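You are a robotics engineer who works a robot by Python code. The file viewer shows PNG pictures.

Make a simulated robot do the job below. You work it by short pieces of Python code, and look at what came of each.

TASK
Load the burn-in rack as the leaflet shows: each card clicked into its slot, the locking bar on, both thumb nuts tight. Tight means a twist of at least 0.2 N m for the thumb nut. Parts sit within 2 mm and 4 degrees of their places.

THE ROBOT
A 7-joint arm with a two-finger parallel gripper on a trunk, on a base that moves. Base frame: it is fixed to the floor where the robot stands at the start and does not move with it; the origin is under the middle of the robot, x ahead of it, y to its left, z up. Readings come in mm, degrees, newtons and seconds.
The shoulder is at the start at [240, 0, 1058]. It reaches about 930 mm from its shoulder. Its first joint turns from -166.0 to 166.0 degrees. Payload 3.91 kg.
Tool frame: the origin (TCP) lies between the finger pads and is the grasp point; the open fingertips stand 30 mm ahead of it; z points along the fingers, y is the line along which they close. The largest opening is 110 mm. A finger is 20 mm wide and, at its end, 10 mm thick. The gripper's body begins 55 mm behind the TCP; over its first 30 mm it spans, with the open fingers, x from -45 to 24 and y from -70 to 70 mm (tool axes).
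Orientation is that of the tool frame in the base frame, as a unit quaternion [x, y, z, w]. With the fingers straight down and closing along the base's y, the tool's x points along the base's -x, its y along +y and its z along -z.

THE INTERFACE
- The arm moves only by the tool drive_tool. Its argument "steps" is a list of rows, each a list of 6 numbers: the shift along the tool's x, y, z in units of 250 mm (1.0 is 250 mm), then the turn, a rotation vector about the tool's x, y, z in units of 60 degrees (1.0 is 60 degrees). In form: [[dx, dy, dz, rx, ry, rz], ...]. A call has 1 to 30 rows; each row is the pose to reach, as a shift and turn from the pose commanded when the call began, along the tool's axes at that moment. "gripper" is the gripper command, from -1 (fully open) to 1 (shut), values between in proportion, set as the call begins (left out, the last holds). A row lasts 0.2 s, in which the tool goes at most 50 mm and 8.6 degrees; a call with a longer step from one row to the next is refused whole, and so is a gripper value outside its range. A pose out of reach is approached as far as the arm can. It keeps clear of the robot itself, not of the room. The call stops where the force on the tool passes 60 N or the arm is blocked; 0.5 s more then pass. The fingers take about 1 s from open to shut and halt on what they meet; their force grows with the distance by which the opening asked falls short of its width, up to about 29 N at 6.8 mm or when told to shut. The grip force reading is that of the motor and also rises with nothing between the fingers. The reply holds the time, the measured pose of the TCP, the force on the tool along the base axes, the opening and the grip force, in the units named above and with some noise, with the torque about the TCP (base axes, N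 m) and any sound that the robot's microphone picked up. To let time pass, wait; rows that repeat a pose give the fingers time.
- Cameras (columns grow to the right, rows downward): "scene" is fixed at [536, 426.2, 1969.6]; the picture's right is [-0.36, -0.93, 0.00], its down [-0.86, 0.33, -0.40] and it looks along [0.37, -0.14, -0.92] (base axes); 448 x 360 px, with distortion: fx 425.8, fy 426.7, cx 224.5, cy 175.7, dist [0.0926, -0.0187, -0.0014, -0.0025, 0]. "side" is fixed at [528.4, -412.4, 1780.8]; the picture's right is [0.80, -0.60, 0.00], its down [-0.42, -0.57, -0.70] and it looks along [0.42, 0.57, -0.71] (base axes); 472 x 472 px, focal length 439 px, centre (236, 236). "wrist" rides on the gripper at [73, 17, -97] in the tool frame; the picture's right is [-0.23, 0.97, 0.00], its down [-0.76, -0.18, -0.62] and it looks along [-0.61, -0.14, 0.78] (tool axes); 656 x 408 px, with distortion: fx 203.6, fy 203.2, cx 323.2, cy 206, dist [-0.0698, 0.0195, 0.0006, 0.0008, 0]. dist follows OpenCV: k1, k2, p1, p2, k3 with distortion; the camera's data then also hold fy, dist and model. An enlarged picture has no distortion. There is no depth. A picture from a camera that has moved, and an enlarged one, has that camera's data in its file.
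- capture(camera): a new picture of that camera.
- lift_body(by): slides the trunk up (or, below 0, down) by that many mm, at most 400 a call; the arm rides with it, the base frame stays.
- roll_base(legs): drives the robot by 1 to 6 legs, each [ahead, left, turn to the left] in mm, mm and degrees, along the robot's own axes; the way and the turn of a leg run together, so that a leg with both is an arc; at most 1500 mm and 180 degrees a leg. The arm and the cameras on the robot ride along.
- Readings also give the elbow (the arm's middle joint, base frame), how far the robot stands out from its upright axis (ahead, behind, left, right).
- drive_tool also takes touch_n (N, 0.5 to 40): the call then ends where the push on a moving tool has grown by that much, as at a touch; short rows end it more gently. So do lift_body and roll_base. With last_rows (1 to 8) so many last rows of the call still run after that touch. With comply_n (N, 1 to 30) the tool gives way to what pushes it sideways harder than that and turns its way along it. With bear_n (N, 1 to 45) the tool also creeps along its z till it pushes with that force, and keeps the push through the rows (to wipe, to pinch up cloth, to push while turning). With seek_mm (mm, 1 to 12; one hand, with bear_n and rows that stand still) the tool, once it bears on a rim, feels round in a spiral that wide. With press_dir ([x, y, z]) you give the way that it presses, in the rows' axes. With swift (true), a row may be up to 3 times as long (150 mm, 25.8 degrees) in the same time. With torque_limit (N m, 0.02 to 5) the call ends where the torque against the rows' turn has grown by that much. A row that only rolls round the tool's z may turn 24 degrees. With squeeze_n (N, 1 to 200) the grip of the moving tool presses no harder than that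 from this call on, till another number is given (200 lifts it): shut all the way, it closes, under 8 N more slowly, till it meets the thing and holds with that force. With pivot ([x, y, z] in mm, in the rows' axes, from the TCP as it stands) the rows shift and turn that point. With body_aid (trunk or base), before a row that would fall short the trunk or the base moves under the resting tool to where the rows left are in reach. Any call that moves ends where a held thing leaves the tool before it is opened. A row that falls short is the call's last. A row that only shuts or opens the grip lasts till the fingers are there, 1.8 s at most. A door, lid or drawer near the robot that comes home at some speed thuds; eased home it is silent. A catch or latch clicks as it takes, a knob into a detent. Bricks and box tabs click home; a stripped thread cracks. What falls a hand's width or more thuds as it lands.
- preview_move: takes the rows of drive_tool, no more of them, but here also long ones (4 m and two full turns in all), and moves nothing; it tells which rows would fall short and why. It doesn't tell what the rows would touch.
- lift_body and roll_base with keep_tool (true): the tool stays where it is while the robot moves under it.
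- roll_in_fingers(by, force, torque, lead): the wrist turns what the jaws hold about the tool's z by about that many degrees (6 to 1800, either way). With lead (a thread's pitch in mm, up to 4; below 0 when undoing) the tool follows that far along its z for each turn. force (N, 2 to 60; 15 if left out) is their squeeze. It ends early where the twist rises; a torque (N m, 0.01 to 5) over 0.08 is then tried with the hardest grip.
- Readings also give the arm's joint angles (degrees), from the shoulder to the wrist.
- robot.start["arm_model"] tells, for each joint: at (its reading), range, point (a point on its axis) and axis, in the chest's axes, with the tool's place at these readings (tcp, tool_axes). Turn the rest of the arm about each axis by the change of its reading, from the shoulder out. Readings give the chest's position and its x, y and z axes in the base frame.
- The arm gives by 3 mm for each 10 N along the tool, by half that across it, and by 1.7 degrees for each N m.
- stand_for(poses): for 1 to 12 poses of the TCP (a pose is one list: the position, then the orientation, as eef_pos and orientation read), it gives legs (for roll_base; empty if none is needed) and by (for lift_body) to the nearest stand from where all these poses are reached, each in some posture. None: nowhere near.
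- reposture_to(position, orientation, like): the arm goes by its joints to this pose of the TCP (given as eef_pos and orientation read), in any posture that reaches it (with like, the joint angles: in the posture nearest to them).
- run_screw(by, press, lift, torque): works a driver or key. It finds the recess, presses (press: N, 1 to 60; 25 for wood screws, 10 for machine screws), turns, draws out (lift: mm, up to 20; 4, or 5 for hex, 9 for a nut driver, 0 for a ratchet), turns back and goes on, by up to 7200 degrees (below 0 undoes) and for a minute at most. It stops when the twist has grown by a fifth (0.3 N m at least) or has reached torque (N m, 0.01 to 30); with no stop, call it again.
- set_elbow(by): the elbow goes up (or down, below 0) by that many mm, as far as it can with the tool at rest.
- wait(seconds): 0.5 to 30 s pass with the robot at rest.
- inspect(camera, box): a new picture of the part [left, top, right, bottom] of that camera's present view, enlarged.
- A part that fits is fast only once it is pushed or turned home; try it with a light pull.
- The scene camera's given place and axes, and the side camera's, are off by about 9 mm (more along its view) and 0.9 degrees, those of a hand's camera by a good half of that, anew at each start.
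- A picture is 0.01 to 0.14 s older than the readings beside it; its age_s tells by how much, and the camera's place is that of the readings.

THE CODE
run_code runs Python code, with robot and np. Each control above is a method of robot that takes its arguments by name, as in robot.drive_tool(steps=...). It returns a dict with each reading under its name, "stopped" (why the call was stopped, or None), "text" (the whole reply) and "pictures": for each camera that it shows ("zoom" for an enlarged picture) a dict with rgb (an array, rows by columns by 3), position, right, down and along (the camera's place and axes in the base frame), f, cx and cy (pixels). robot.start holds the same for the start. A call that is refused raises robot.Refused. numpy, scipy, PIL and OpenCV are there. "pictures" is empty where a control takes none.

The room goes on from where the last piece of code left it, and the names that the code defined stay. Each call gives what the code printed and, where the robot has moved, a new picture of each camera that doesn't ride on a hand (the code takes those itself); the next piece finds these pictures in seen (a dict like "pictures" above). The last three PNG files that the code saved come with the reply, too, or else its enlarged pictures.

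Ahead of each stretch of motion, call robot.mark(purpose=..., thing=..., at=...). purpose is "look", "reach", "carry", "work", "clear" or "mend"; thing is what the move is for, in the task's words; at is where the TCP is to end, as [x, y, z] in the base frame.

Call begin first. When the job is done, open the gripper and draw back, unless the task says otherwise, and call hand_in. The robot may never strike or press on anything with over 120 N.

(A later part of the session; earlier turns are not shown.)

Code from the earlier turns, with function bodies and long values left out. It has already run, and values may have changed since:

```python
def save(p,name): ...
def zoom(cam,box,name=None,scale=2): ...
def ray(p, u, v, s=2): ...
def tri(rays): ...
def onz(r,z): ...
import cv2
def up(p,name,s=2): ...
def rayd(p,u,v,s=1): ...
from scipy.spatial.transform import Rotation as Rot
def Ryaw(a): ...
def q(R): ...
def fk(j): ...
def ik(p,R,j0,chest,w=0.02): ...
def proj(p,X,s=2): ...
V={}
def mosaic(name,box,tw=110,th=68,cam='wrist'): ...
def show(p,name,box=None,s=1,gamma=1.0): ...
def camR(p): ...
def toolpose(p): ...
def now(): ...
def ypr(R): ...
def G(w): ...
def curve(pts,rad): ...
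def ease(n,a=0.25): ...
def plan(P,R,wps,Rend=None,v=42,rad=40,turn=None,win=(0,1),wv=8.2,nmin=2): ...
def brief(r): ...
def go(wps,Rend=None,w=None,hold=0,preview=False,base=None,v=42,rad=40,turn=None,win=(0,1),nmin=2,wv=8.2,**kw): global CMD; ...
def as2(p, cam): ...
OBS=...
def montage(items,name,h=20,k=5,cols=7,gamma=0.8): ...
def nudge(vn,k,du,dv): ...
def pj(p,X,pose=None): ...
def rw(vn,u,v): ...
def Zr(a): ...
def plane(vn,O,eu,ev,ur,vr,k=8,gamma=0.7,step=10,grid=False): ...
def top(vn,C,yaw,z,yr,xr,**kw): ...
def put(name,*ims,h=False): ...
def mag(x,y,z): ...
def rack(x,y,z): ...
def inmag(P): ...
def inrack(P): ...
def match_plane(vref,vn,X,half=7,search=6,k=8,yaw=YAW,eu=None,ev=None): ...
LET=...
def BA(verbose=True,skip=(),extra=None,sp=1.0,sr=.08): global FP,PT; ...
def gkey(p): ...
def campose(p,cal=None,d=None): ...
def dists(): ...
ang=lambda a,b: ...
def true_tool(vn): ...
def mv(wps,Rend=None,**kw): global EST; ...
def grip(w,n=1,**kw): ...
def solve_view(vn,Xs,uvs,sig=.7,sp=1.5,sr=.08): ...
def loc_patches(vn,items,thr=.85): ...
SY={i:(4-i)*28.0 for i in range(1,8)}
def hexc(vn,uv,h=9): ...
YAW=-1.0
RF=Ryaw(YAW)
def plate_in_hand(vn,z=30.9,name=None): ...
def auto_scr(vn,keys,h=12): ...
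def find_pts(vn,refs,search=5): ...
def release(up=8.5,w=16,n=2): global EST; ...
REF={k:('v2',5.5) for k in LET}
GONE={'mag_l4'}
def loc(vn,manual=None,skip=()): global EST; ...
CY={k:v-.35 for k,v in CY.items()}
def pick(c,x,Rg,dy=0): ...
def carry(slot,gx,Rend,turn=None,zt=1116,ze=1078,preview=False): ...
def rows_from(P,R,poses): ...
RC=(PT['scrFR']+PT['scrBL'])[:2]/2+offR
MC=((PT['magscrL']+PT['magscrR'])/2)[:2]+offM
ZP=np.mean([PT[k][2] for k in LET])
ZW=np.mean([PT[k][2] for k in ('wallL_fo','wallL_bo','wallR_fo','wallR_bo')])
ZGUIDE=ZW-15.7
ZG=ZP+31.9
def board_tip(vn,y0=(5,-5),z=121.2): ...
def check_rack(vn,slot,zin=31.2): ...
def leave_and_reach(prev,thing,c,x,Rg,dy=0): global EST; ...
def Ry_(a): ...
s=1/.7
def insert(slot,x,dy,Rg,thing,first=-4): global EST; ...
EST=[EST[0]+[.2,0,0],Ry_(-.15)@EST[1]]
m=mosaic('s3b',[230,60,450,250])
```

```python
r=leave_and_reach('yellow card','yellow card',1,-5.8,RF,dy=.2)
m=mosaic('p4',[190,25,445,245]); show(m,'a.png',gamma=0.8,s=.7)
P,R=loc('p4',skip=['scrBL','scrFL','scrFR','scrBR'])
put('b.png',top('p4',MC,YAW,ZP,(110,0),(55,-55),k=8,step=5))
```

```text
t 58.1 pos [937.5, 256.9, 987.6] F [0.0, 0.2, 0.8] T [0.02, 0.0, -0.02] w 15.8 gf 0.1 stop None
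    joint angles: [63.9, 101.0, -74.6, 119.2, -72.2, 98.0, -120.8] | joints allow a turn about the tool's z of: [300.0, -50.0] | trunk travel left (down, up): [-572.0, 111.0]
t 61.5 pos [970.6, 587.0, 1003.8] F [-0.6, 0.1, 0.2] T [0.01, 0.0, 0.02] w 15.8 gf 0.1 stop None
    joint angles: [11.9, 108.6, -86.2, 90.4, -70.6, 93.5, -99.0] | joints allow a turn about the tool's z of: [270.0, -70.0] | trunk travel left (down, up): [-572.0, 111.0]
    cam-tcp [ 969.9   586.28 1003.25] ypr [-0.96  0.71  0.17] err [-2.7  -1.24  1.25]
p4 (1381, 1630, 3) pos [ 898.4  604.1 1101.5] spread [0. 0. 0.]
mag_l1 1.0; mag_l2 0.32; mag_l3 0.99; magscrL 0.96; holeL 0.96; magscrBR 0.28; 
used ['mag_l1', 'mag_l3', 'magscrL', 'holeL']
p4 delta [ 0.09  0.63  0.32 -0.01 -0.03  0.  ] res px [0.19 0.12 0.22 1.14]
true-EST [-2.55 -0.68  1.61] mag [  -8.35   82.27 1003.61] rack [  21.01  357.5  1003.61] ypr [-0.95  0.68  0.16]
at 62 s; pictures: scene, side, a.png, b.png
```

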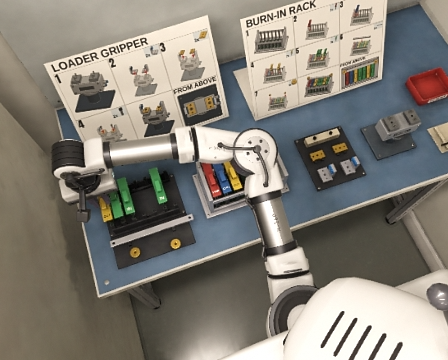

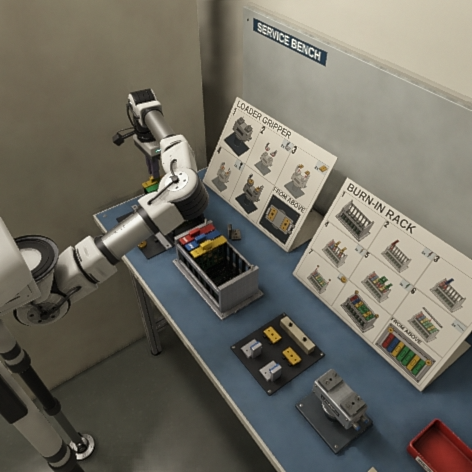

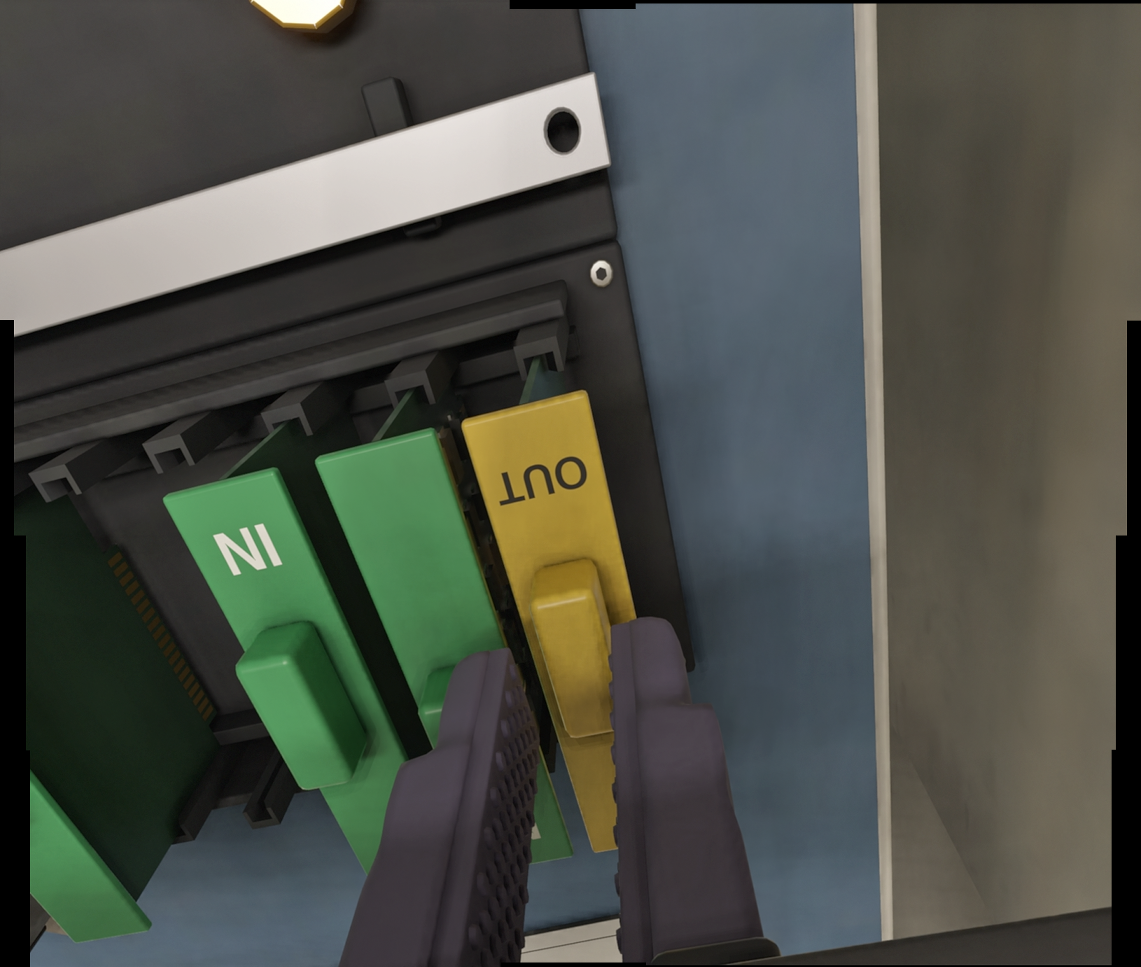

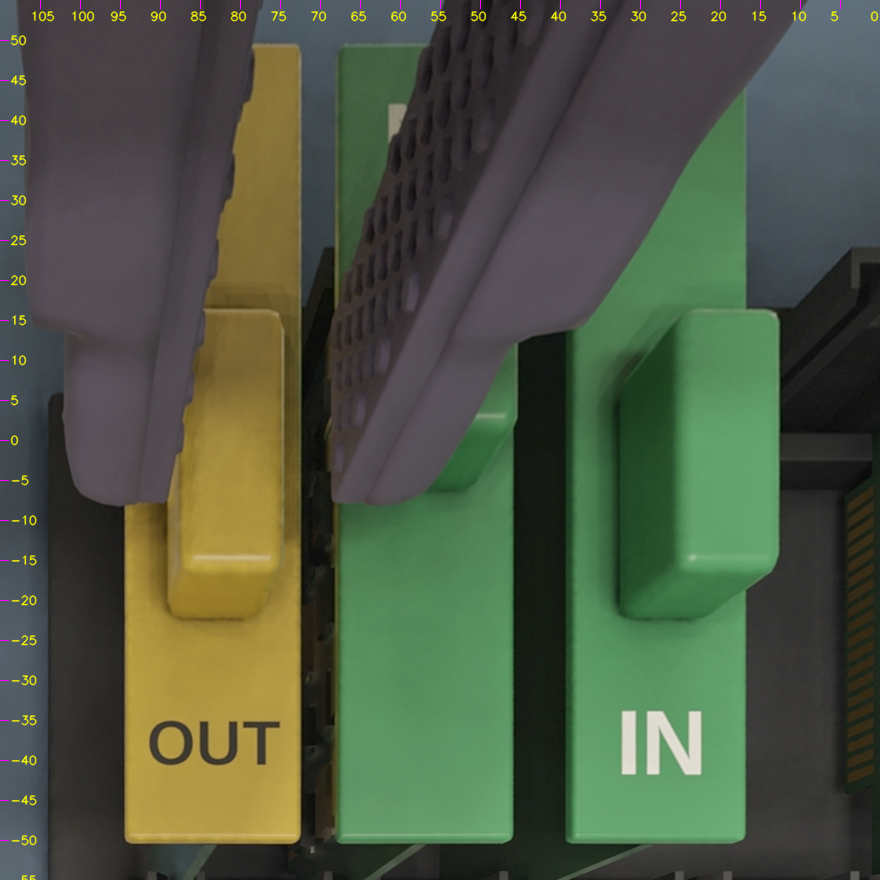

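```python
CY.update({1:83.4,2:56.7,3:27.6,6:-56.5})
def pick(c,x,Rg,dy=0):
    r=mv([mag(x,CY[c]+dy,EST[0][2]-5),mag(x,CY[c]+dy,ZG)],Rg,v=8,rad=3,touch_n=6,win=(0,.3))
    assert not r['stopped']
    r=grip(0); assert 10<r['gripper_width']<12.5
    return r
pick(1,-6.2,RF,.15)
m=mosaic('g4',[230,60,400,245])
P,R=toolpose(m); print(ypr(R))
robot.mark(purpose='carry',thing='yellow card',at=rack(-6,SY[6],985).tolist())
r=carry(6,-6.3,RF,ze=1066); GONE.add('mag_l1')
m=mosaic('r4',[200,5,520,250]); show(m,'a.png',gamma=0.7)
```

```text
t 62.9 pos [972.2, 589.5, 982.2] F [0.2, 0.1, -0.1] T [-0.01, -0.03, 0.02] w 15.8 gf 0.1 stop None
    joint angles: [11.6, 107.5, -87.9, 91.5, -72.7, 91.8, -98.3] | joints allow a turn about the tool's z of: [270.0, -70.0] | trunk travel left (down, up): [-572.0, 111.0]
    cam-tcp [971.66 588.24 983.13] ypr [-0.88 -0.2  -0.26] err [-0.55  0.11 -0.29]
t 63.6 pos [972.2, 589.6, 982.2] F [0.0, 0.8, -0.2] T [0.03, 0.01, -0.04] w 11.0 gf 28.6 stop None
    mean force: [0.01, 0.32, -0.14] | joint angles: [11.7, 107.5, -87.8, 91.5, -72.8, 91.8, -98.4] | joints allow a turn about the tool's z of: [270.0, -70.0] | trunk travel left (down, up): [-572.0, 111.0]
g4 (1140, 1064, 3) pos [ 898.6  606.7 1080.1] spread [0. 0. 0.]
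[-0.88 -0.2  -0.23]
t 67.8 pos [936.4, 174.9, 1064.5] F [-0.3, 0.3, -0.2] T [-0.01, 0.05, 0.01] w 11.0 gf 29.2 stop None
    joint angles: [73.5, 105.8, -67.4, 111.8, -66.7, 104.0, -134.4] | joints allow a turn about the tool's z of: [60.0, -40.0] | trunk travel left (down, up): [-572.0, 111.0]
    cam-tcp [ 936.15  173.64 1065.14] ypr [-1.   -0.21 -0.23] err [ 0.63 -0.29 -0.86]
r4 (1551, 2036, 3) pos [ 863.1  192.2 1162.1] spread [0. 0. 0.]
at 68 s; pictures: scene, side
```

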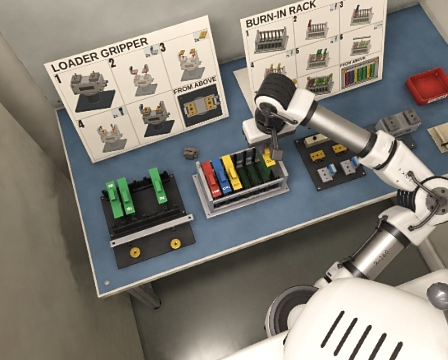

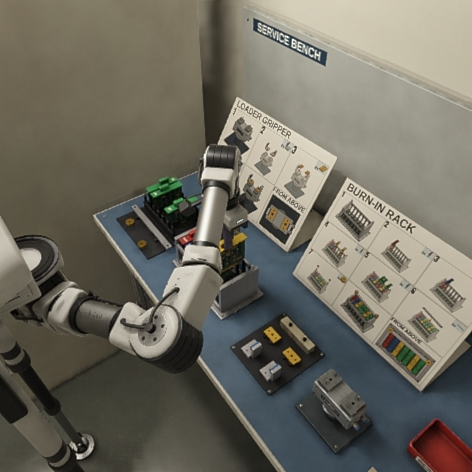

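```python
OBS['r3']={k:tuple(v) for k,v in V['r3']['obs'].items()}
for k,d in dict(studL=(.8,2),studR=(-2.5,1),wallL_fo=(-1.5,0),wallL_bo=(.8,0),wallR_fo=(0,-1),wallR_bo=(0,1)).items(): nudge('r3',k,*d)
REF.update(scrFR=('r3',3.5),scrFL=('r3',3.5),studL=('r3',2.8),studR=('r3',2.8))
def check_rack(vn,slot,zin=31.2):
    P,R=true_tool(vn); y=SY[slot]
    a=top(vn,RC,YAW,ZGUIDE,(y+45,y-45),(58,42),k=10,gamma=.45,step=4)[0]; b=top(vn,RC,YAW,ZGUIDE,(y+45,y-45),(-42,-58),k=10,gamma=.45,step=4)[0]
    for im,x0 in ((a,58),(b,-42)):
        for j in (-1,0,1):
            for sx in (1,-1):
                c=lambda X,Y:(int(round((y+45-Y)*10)),int(round((x0-X)*10)))
                for dy in (3.1,-3.1): cv2.drawMarker(im,c(sx*50.45,y+28*j+dy),(0,255,0),0,7,1)
    c=plane(vn,P+R@np.array([0,0,zin]),R[:,1],-R[:,0],(30,-30),(62,-62),k=8,step=5)[0]
    d=plane(vn,P+R@np.array([0,0,zin+84]),R[:,1],-R[:,0],(15,-15),(-30,-62),k=20,step=2,gamma=.55)[0]
    L=np.zeros((992,900,3),np.uint8); L[:160]=a; L[165:325]=b; L[340:340+d.shape[0],:d.shape[1]]=d
    put('b.png',L,c,h=True)
P,R=loc('r4',skip=list(LET)+['scrBL','scrBR'])
show(V['r4'],'a.png',gamma=.7,s=.6); check_rack('r4',6,31.0)
```

```text
magscrR 0.39; holeR 0.98; scrFL 0.89; scrFR 0.95; magscrBR 0.4; studL 0.82; studR 0.46; 
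used ['holeR', 'scrFL', 'scrFR', 'studL']
r4 delta [ 0.61 -0.14 -0.5   0.03  0.01  0.  ] res px [1.4  0.6  0.24 0.16]
true-EST [ 1.24 -0.35 -1.39] mag [ -34.43 -331.58 1064.61] rack [  -5.06  -56.35 1064.61] ypr [-1.  -0.2 -0.2]
at 68 s; pictures: a.png, b.png
```

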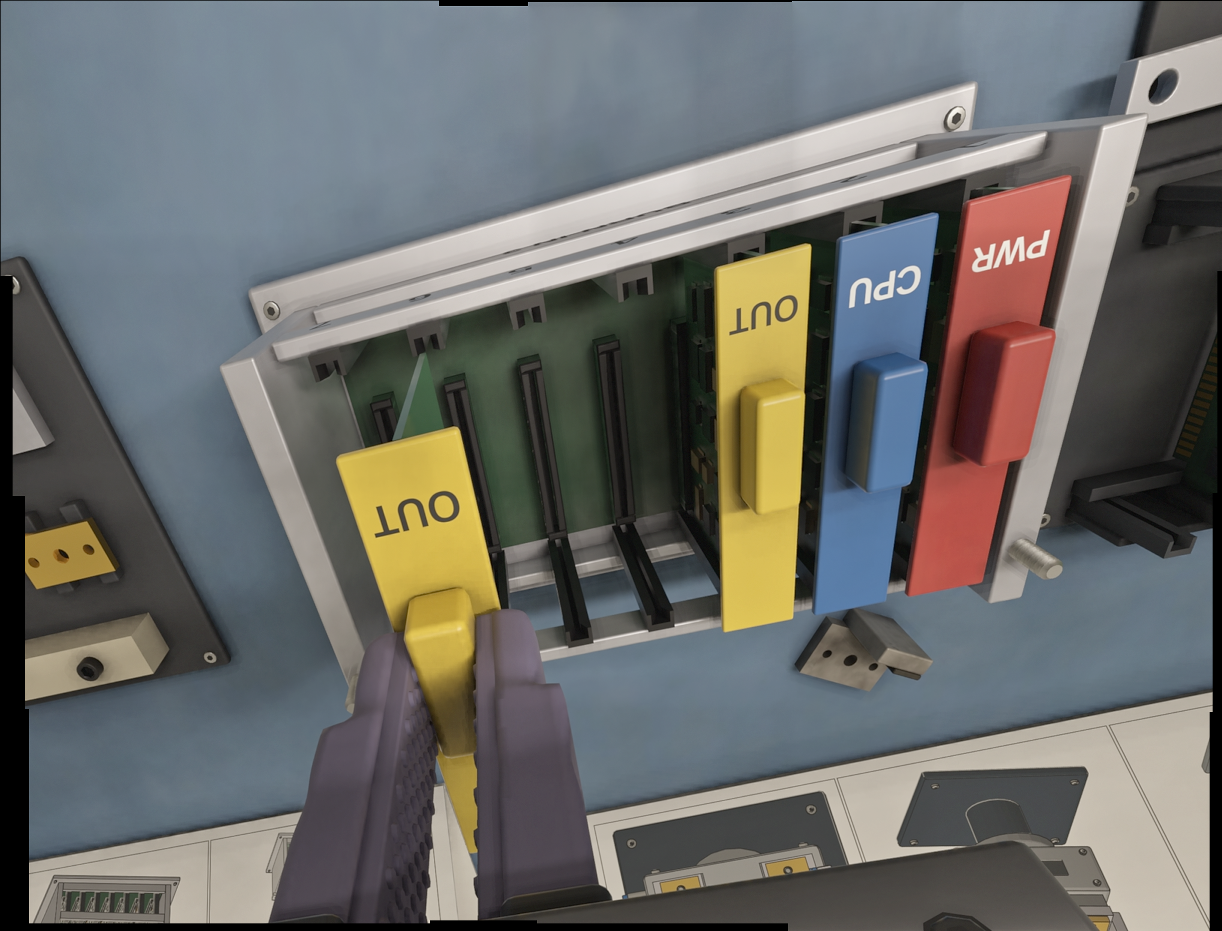

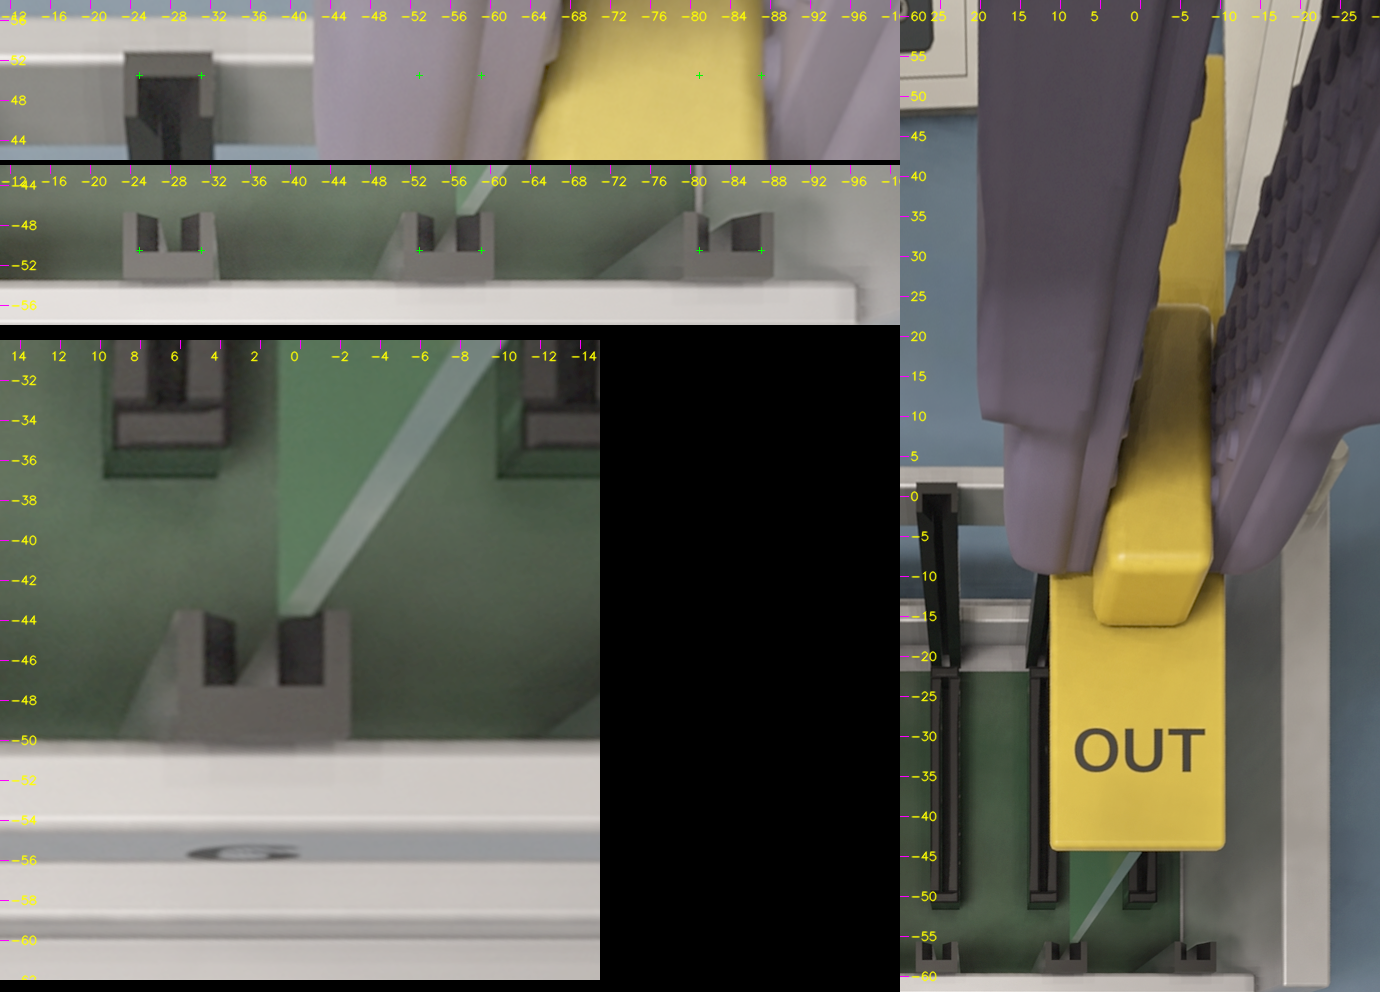

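```python
def insert_rel(slot,dx,dy,thing,dp=0,dr=0,first=-3):
    P=inrack(EST[0]); Rg=Rot.from_euler('yx',[dp,dr],degrees=True).as_matrix()@EST[1]
    return insert(slot,P[0]+dx,P[1]+dy-SY[slot],Rg,thing,first)
r=insert_rel(6,-1.0,.4,'yellow card',dp=.1,dr=.1)
m=mosaic('s4',[230,60,450,250]); show(m,'a.png',gamma=0.8,s=.6)
```

```text
t 71.9 pos [934.5, 174.9, 992.4] F [1.0, 0.2, -1.4] T [0.0, -0.08, 0.01] w 11.0 gf 29.1 stop stopped in row 10: the force on the tool changed by as much as was asked; the commanded pose now lies on the row's line, as far along as the tool got
    joint angles: [74.8, 100.9, -74.3, 117.9, -73.3, 98.3, -133.0] | joints allow a turn about the tool's z of: [110.0, -40.0] | trunk travel left (down, up): [-572.0, 111.0] | stopped in row 10: the force on the tool changed by as much as was asked; the commanded pose now lies on the row's line, as far along as the tool got
    rack [ -7.5  -55.54 992.21] [-1.03 -0.27 -0.22]
t 73.6 pos [934.5, 174.4, 986.4] F [0.7, 0.0, 19.2] T [0.01, 0.05, 0.0] w 11.0 gf 29.0 stop None
    joint angles: [74.7, 100.4, -75.0, 118.2, -74.2, 97.9, -132.8] | joints allow a turn about the tool's z of: [130.0, -40.0] | trunk travel left (down, up): [-572.0, 111.0] | heard: snap
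    cam-tcp [933.62 174.02 986.75] ypr [-0.97 -0.6  -0.26] err [-2.13  0.05  9.31]
s4 (1179, 1381, 3) pos [ 859.9  192.6 1083.2] spread [0. 0. 0.]
at 74 s; pictures: scene, side, a.png
```

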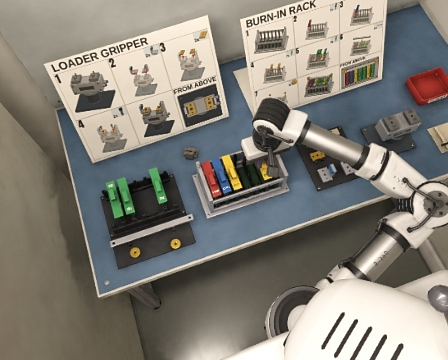

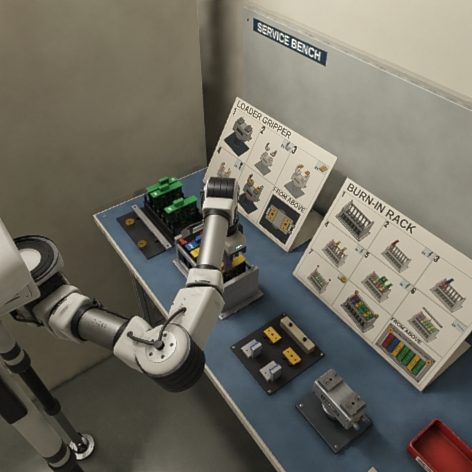

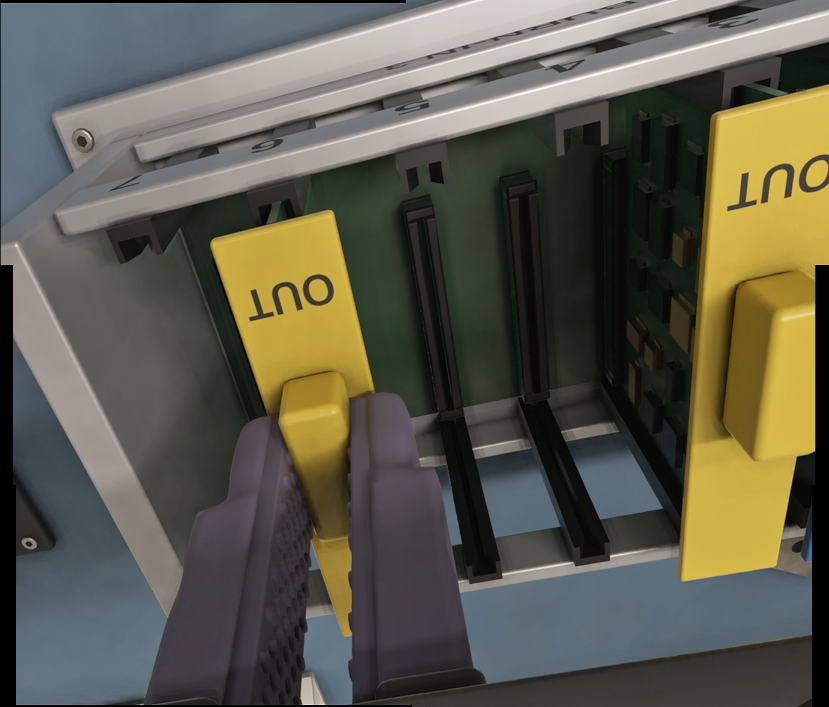

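```python
r=leave_and_reach('yellow card','green card',6,-6,RF)
m=mosaic('p5',[190,25,445,245]); show(m,'a.png',gamma=0.8,s=.6)
P,R=loc('p5',skip=['scrBL','scrFL','scrFR','scrBR','studL','studR'])
put('b.png',top('p5',MC,YAW,ZP,(-20,-90),(55,-55),k=8,step=5))
```

```text
t 74.6 pos [935.0, 174.6, 985.2] F [-0.8, -0.1, 0.4] T [0.0, 0.0, -0.02] w 16.0 gf 0.0 stop None
    joint angles: [74.7, 100.4, -75.1, 118.0, -73.8, 98.1, -133.0] | joints allow a turn about the tool's z of: [120.0, -40.0] | trunk travel left (down, up): [-572.0, 111.0]
t 77.6 pos [970.3, 448.3, 1001.7] F [0.4, -0.1, 0.6] T [0.0, 0.02, 0.01] w 16.0 gf 0.1 stop None
    joint angles: [34.3, 109.6, -82.4, 105.9, -69.1, 91.7, -105.5] | joints allow a turn about the tool's z of: [280.0, -70.0] | trunk travel left (down, up): [-572.0, 111.0]
    cam-tcp [ 969.19  448.47 1000.88] ypr [-0.91 -0.04 -0.1 ] err [-0.78  0.38 -1.12]
p5 (1381, 1630, 3) pos [ 896.4  466.7 1098.1] spread [0. 0. 0.]
mag_l3 0.99; mag_l6 0.99; magscrR 0.92; holeR 0.99; magscrBR 0.48; 
used ['mag_l3', 'mag_l6', 'magscrR', 'holeR']
p5 delta [ 0.64 -0.18  0.63 -0.02  0.   -0.07] res px [0.32 0.41 0.1  0.91]
true-EST [-0.17  0.08 -0.49] mag [  -6.17  -56.42 1001.51] rack [  23.19  218.8  1001.51] ypr [-0.97 -0.03 -0.12]
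at 78 s; pictures: scene, side, a.png, b.png
```

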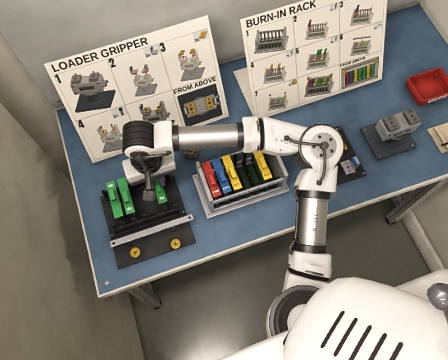

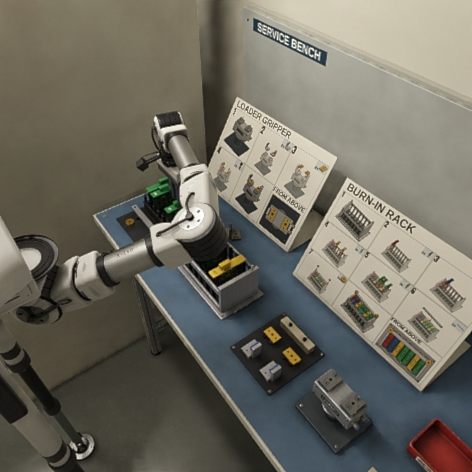

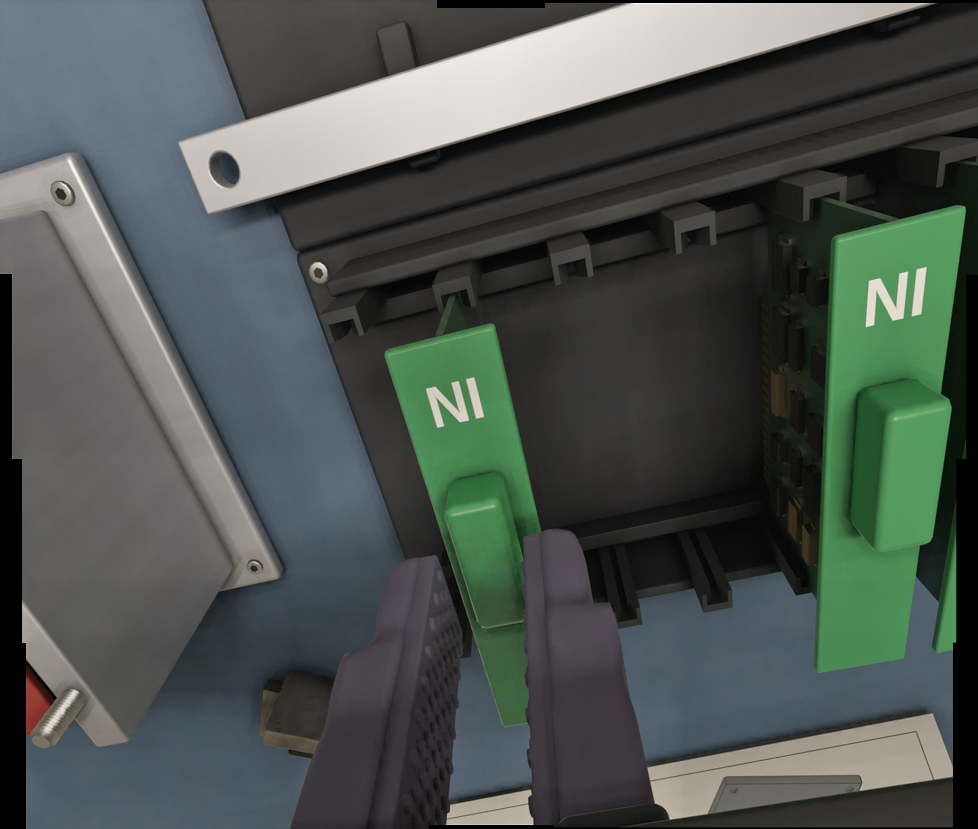

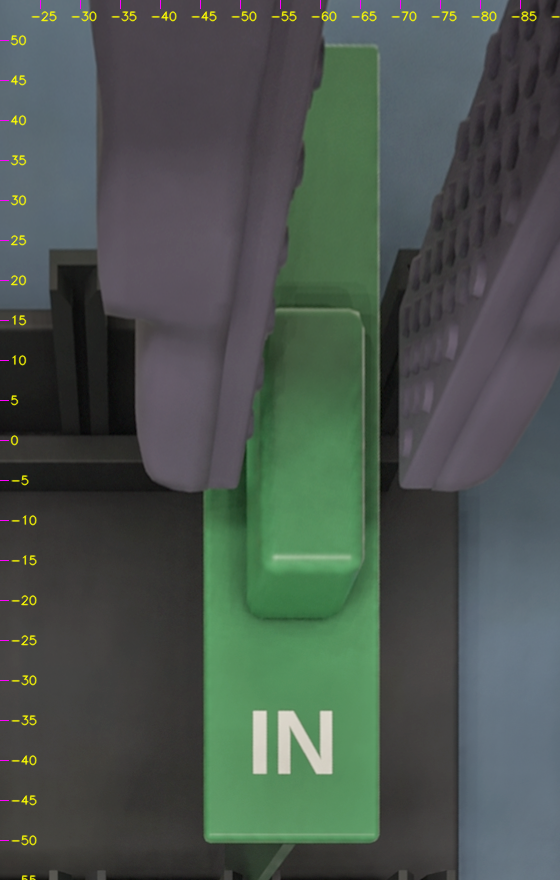

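```python
pick(6,-6.2,RF,0.05)
robot.mark(purpose='carry',thing='green card',at=rack(-6,SY[4],985).tolist())
r=carry(4,-6.5,RF,ze=1066); GONE.add('mag_l6')
m=mosaic('r5',[190,10,470,250])
P,R=loc('r5',skip=list(LET)+['scrBL','scrBR'])
show(V['r5'],'a.png',gamma=.7,s=.6); check_rack('r5',4,31.0)
```

```text
t 78.9 pos [968.3, 447.8, 983.5] F [-0.5, 0.3, 0.3] T [0.01, 0.03, 0.0] w 16.0 gf 0.0 stop None
    joint angles: [34.6, 108.3, -83.7, 107.5, -70.8, 89.9, -104.8] | joints allow a turn about the tool's z of: [280.0, -70.0] | trunk travel left (down, up): [-572.0, 111.0]
    cam-tcp [968.92 448.11 984.51] ypr [-0.95 -0.24  0.31] err [-0.85 -0.04  1.09]
t 79.7 pos [968.3, 447.9, 983.6] F [-1.2, 0.1, 0.5] T [0.04, -0.01, -0.01] w 11.1 gf 28.4 stop None
    mean force: [0.18, 0.1, -0.15] | joint angles: [34.6, 108.3, -83.7, 107.5, -70.8, 89.9, -104.8] | joints allow a turn about the tool's z of: [280.0, -70.0] | trunk travel left (down, up): [-572.0, 111.0]
t 83.2 pos [935.4, 229.7, 1064.8] F [-0.4, -0.3, -0.6] T [-0.01, 0.03, -0.01] w 11.1 gf 29.2 stop None
    joint angles: [67.8, 107.7, -67.8, 113.6, -64.4, 101.7, -126.7] | joints allow a turn about the tool's z of: [60.0, -50.0] | trunk travel left (down, up): [-572.0, 111.0]
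    cam-tcp [ 936.57  229.76 1065.18] ypr [-0.9  -0.2   0.24] err [ 0.28 -0.17 -0.82]
r5 (1511, 1793, 3) pos [ 863.5  247.4 1162.3] spread [0. 0. 0.]
magscrR 0.97; holeR 0.99; scrFL 0.98; scrFR 0.99; magscrBR 0.96; studL 0.91; studR 0.96; 
used ['magscrR', 'holeR', 'scrFL', 'scrFR', 'magscrBR', 'studL', 'studR']
r5 delta [-0.78  0.2  -0.39  0.07  0.   -0.07] res px [0.1  0.97 0.41 0.58 0.18 0.29 0.25]
true-EST [-0.54  0.05 -1.23] mag [ -36.4  -275.18 1064.77] rack [  -7.04    0.05 1064.77] ypr [-0.98 -0.2   0.31]
at 83 s; pictures: scene, side, a.png, b.png
```

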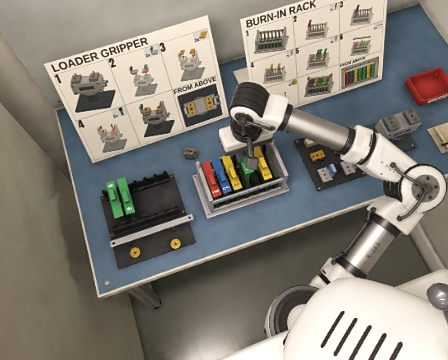

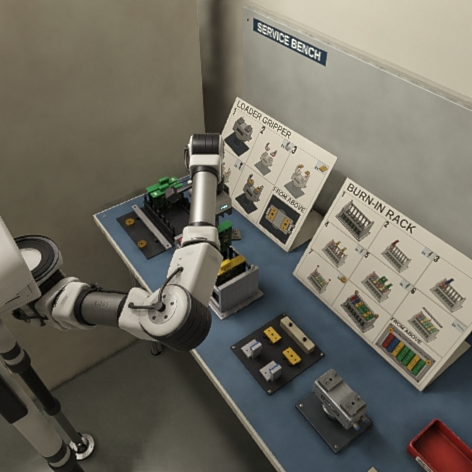

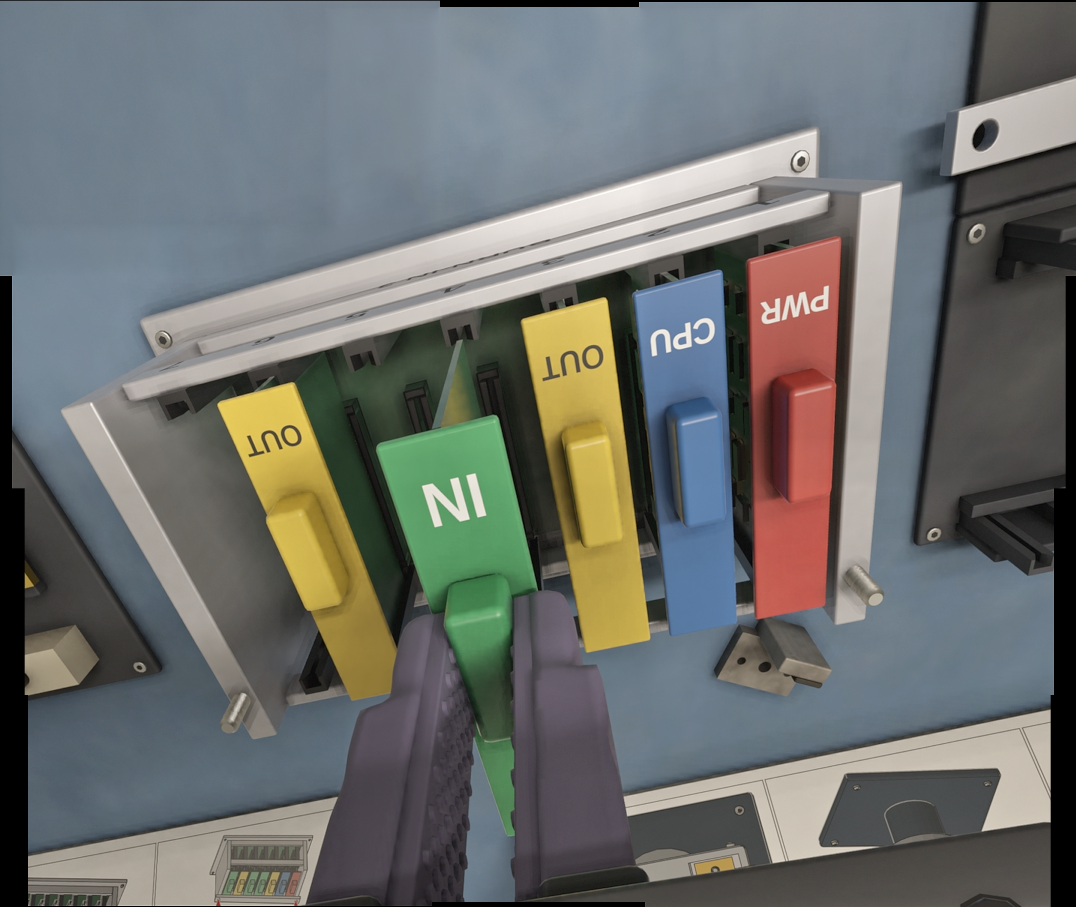

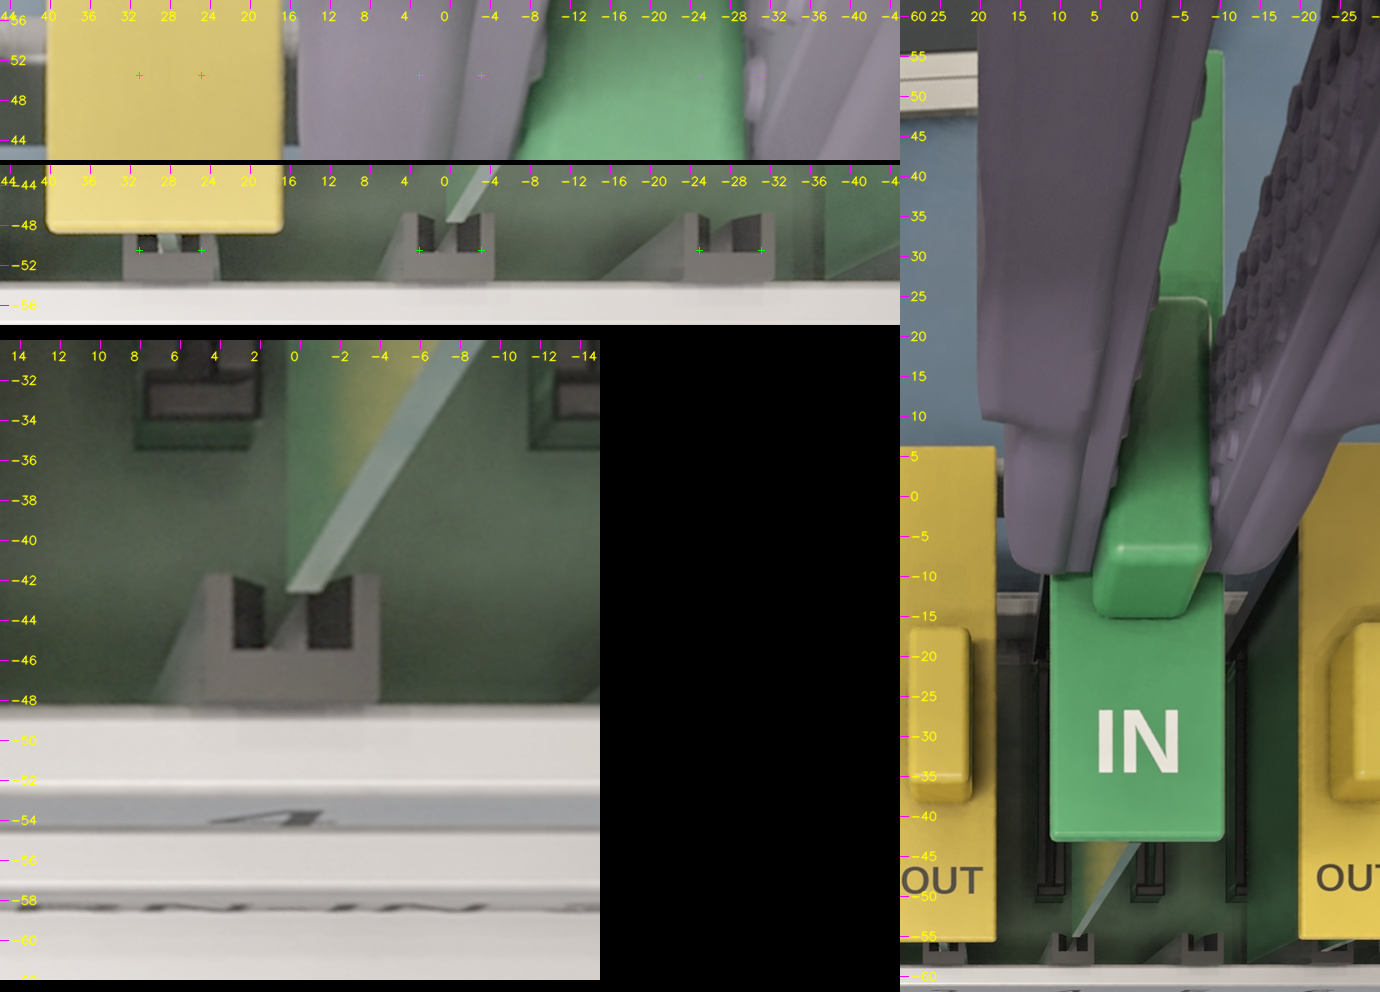

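```python
r=insert_rel(4,-.3,0,'green card',dp=0,dr=-.1)
m=mosaic('s5',[230,60,450,250]); show(m,'a.png',gamma=0.8,s=.6)
```

```text
t 87.2 pos [934.7, 229.7, 993.8] F [-0.6, -0.8, -0.4] T [-0.09, -0.01, -0.01] w 11.1 gf 29.4 stop stopped in row 10: the force on the tool changed by as much as was asked; the commanded pose now lies on the row's line, as far along as the tool got
    joint angles: [68.7, 103.4, -75.1, 119.4, -71.0, 95.7, -125.3] | joints allow a turn about the tool's z of: [110.0, -50.0] | trunk travel left (down, up): [-572.0, 111.0] | stopped in row 10: the force on the tool changed by as much as was asked; the commanded pose now lies on the row's line, as far along as the tool got
    rack [ -7.95   0.44 993.59] [-1.13 -0.26  0.13]
t 89.1 pos [934.2, 231.3, 986.9] F [-0.2, -0.7, 18.3] T [-0.06, 0.07, 0.01] w 11.1 gf 28.4 stop None
    joint angles: [68.8, 102.8, -75.8, 119.9, -71.9, 95.2, -125.2] | joints allow a turn about the tool's z of: [120.0, -50.0] | trunk travel left (down, up): [-572.0, 111.0] | heard: snap
    cam-tcp [934.86 230.3  987.56] ypr [-0.94 -0.56  0.17] err [-0.6   0.31 10.12]
s5 (1179, 1381, 3) pos [ 861.2  248.1 1084.2] spread [0. 0. 0.]
at 89 s; pictures: scene, side, a.png
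```

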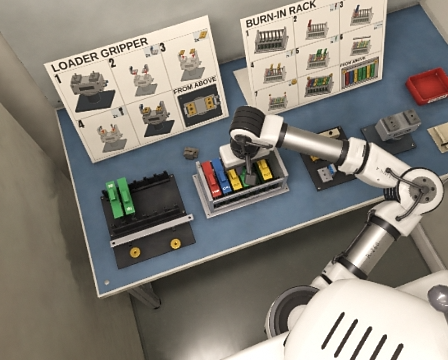

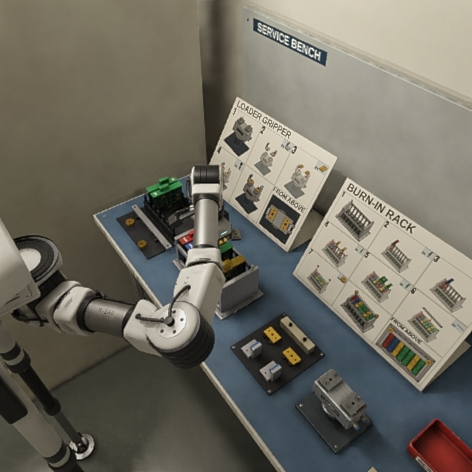

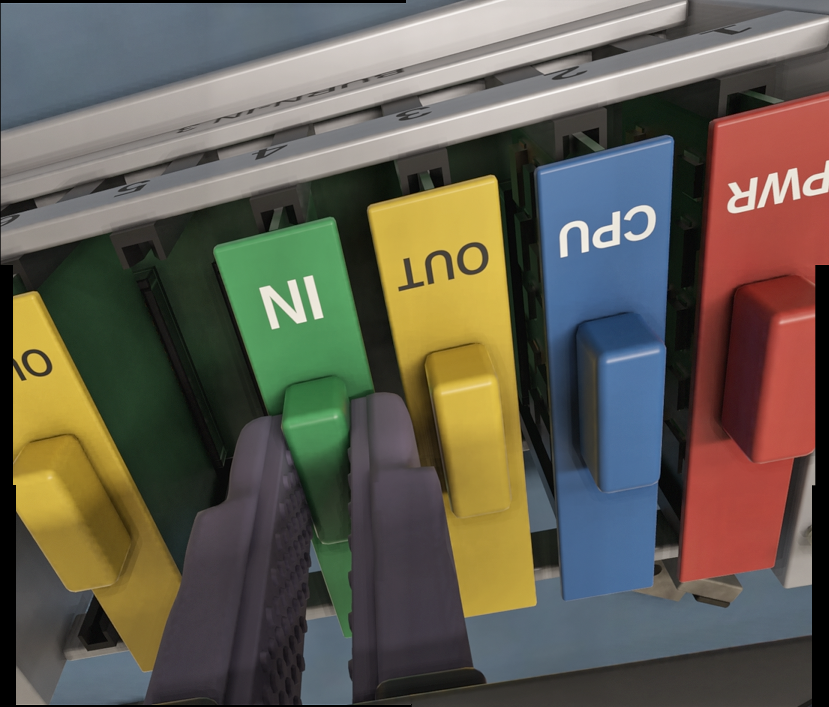

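```python
EST[0][2]+=1.0
r=leave_and_reach('green card','green card',3,-5.8,RF,dy=-.2)
m=mosaic('p6',[190,25,460,245]); show(m,'a.png',gamma=0.8,s=.6)
P,R=loc('p6',skip=['scrBL','scrFL','scrFR','scrBR','studL','studR'])
put('b.png',top('p6',MC,YAW,ZP,(75,-5),(55,-55),k=8,step=5))
```

```text
t 90.2 pos [934.3, 231.4, 987.3] F [-0.3, -1.3, -0.8] T [0.01, 0.02, 0.02] w 15.8 gf 0.1 stop None
    joint angles: [68.8, 102.9, -75.6, 119.7, -71.5, 95.4, -125.3] | joints allow a turn about the tool's z of: [110.0, -50.0] | trunk travel left (down, up): [-572.0, 111.0]
t 93.4 pos [970.8, 531.2, 1002.0] F [-0.3, -0.2, -0.6] T [0.02, 0.02, 0.01] w 15.8 gf 0.1 stop None
    joint angles: [20.8, 108.4, -84.0, 97.5, -70.7, 93.4, -100.5] | joints allow a turn about the tool's z of: [280.0, -70.0] | trunk travel left (down, up): [-572.0, 111.0]
    cam-tcp [ 970.9   531.54 1002.04] ypr [-0.93  0.3  -0.05] err [-0.73 -0.44  0.04]
p6 (1381, 1725, 3) pos [ 898.7  549.7 1099.7] spread [0. 0. 0.]
mag_l2 0.96; mag_l3 0.99; magscrR 0.72; magscrL 0.99; holeL 0.74; magscrBR 0.6; 
used ['mag_l2', 'mag_l3', 'magscrR', 'magscrL', 'holeL', 'magscrBR']
p6 delta [-0.12 -0.38  0.    0.01 -0.04  0.04] res px [0.29 0.21 0.23 1.36 4.44 0.45]
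true-EST [-0.75 -0.76  0.09] mag [  -6.55   26.64 1002.09] rack [  22.81  301.87 1002.09] ypr [-0.89  0.26 -0.03]
at 93 s; pictures: scene, side, a.png, b.png
```

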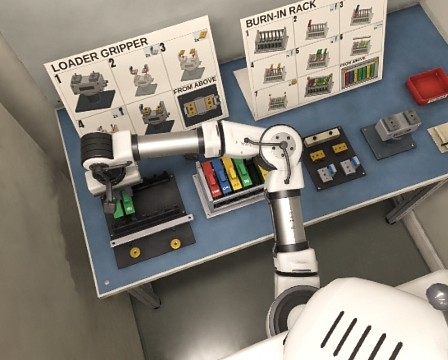

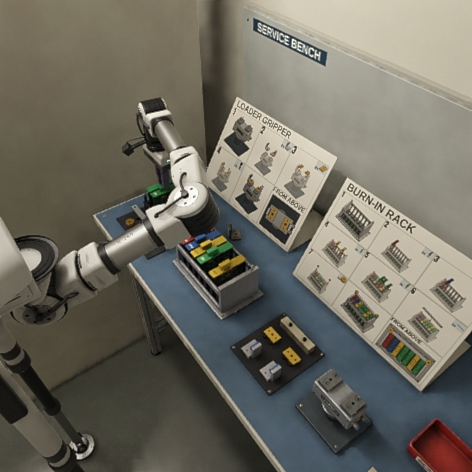

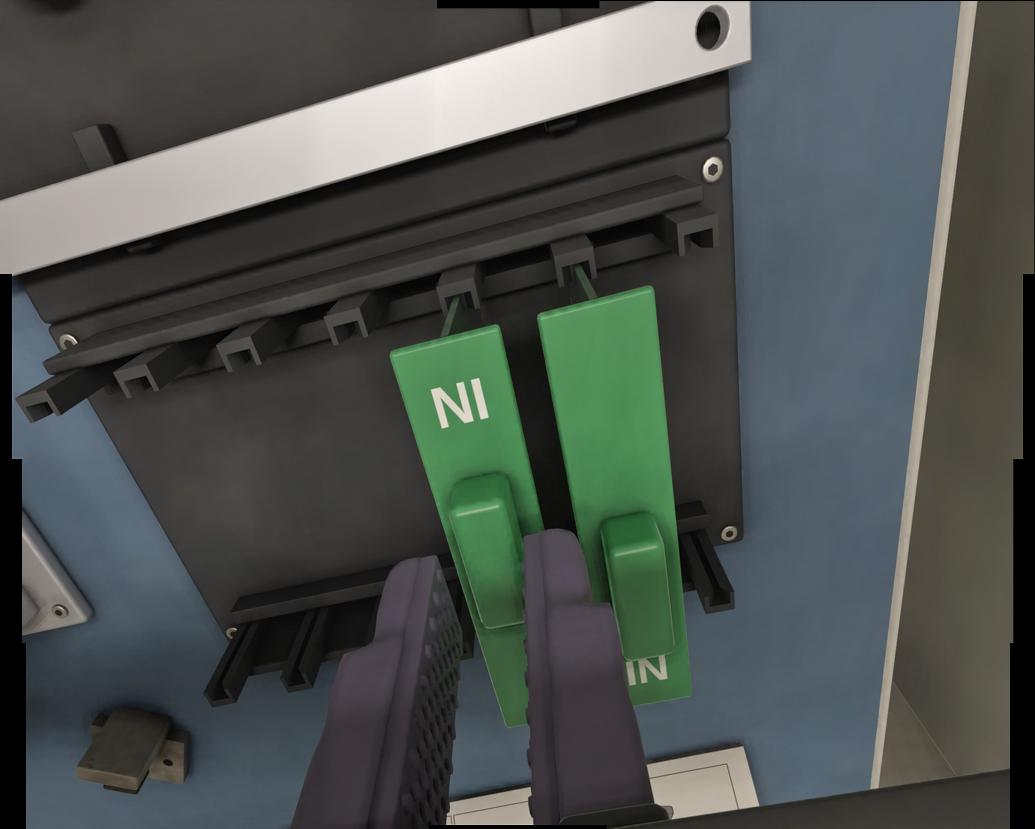

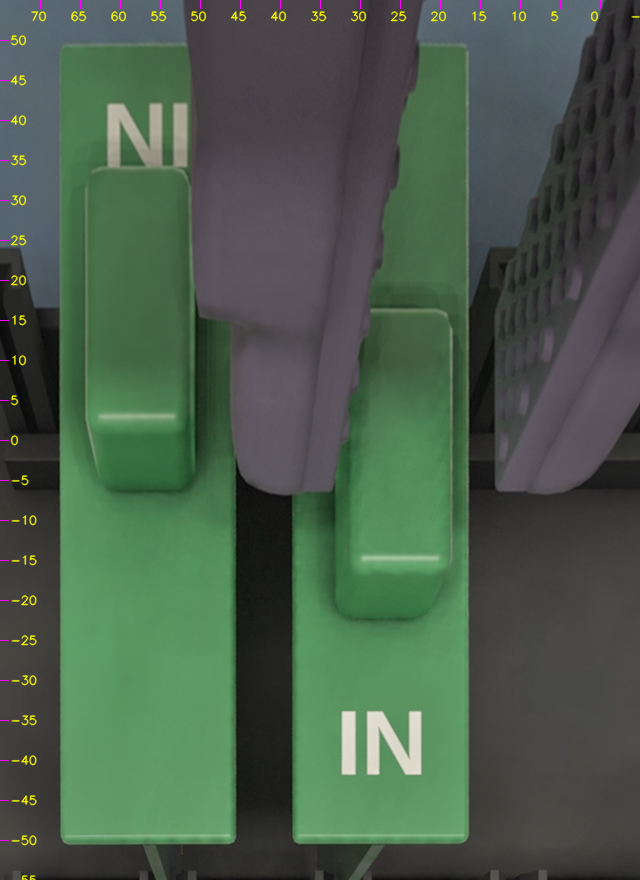

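```python
pick(3,-6.2,Ry_(.08)@RF,-.35)
robot.mark(purpose='carry',thing='green card',at=rack(-6,SY[5],985).tolist())
r=carry(5,-6.5,EST[1],ze=1066); GONE.add('mag_l3')
m=mosaic('r6',[200,5,500,250])
P,R=loc('r6',skip=list(LET)+['scrBL','scrBR'])
show(V['r6'],'a.png',gamma=.7,s=.6); check_rack('r6',5,31.3)
```

```text
t 94.7 pos [970.8, 533.5, 981.8] F [0.3, 0.5, -0.6] T [0.01, 0.02, 0.01] w 15.8 gf 0.1 stop None
    joint angles: [20.7, 107.1, -85.4, 98.5, -72.2, 91.9, -100.0] | joints allow a turn about the tool's z of: [280.0, -70.0] | trunk travel left (down, up): [-572.0, 111.0]
    cam-tcp [971.15 532.61 982.61] ypr [-0.92  0.22  0.05] err [-0.08  0.78 -0.81]
t 95.5 pos [970.7, 531.9, 981.6] F [-0.7, 0.2, 0.4] T [0.04, -0.05, 0.03] w 11.0 gf 29.1 stop None
    mean force: [-0.23, -0.32, 0.02] | joint angles: [20.7, 107.2, -85.5, 98.8, -72.4, 91.8, -99.8] | joints allow a turn about the tool's z of: [280.0, -70.0] | trunk travel left (down, up): [-572.0, 111.0]
t 99.2 pos [933.9, 203.9, 1063.7] F [-0.9, -0.8, -1.3] T [0.01, 0.03, 0.04] w 11.0 gf 28.6 stop None
    joint angles: [70.9, 107.2, -67.9, 113.3, -65.0, 102.4, -130.3] | joints allow a turn about the tool's z of: [60.0, -40.0] | trunk travel left (down, up): [-572.0, 111.0]
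    cam-tcp [ 933.72  204.13 1064.4 ] ypr [-0.91 -0.06 -0.07] err [-2.08  2.2  -1.6 ]
r6 (1547, 1914, 3) pos [ 860.9  222.3 1161.6] spread [0. 0. 0.]
magscrR 0.94; holeR 0.99; scrFL 0.95; scrFR 0.98; magscrBR 0.95; studL 0.86; studR 0.86; 
used ['magscrR', 'holeR', 'scrFL', 'scrFR', 'magscrBR', 'studL', 'studR']
r6 delta [ 0.26 -0.54 -0.25 -0.01  0.13 -0.02] res px [0.1  1.22 0.53 0.5  0.35 0.23 0.4 ]
true-EST [-2.07  1.59 -2.01] mag [ -37.93 -301.64 1063.99] rack [  -8.57  -26.41 1063.99] ypr [-0.93  0.07 -0.07]
at 99 s; pictures: scene, side, a.png, b.png
```

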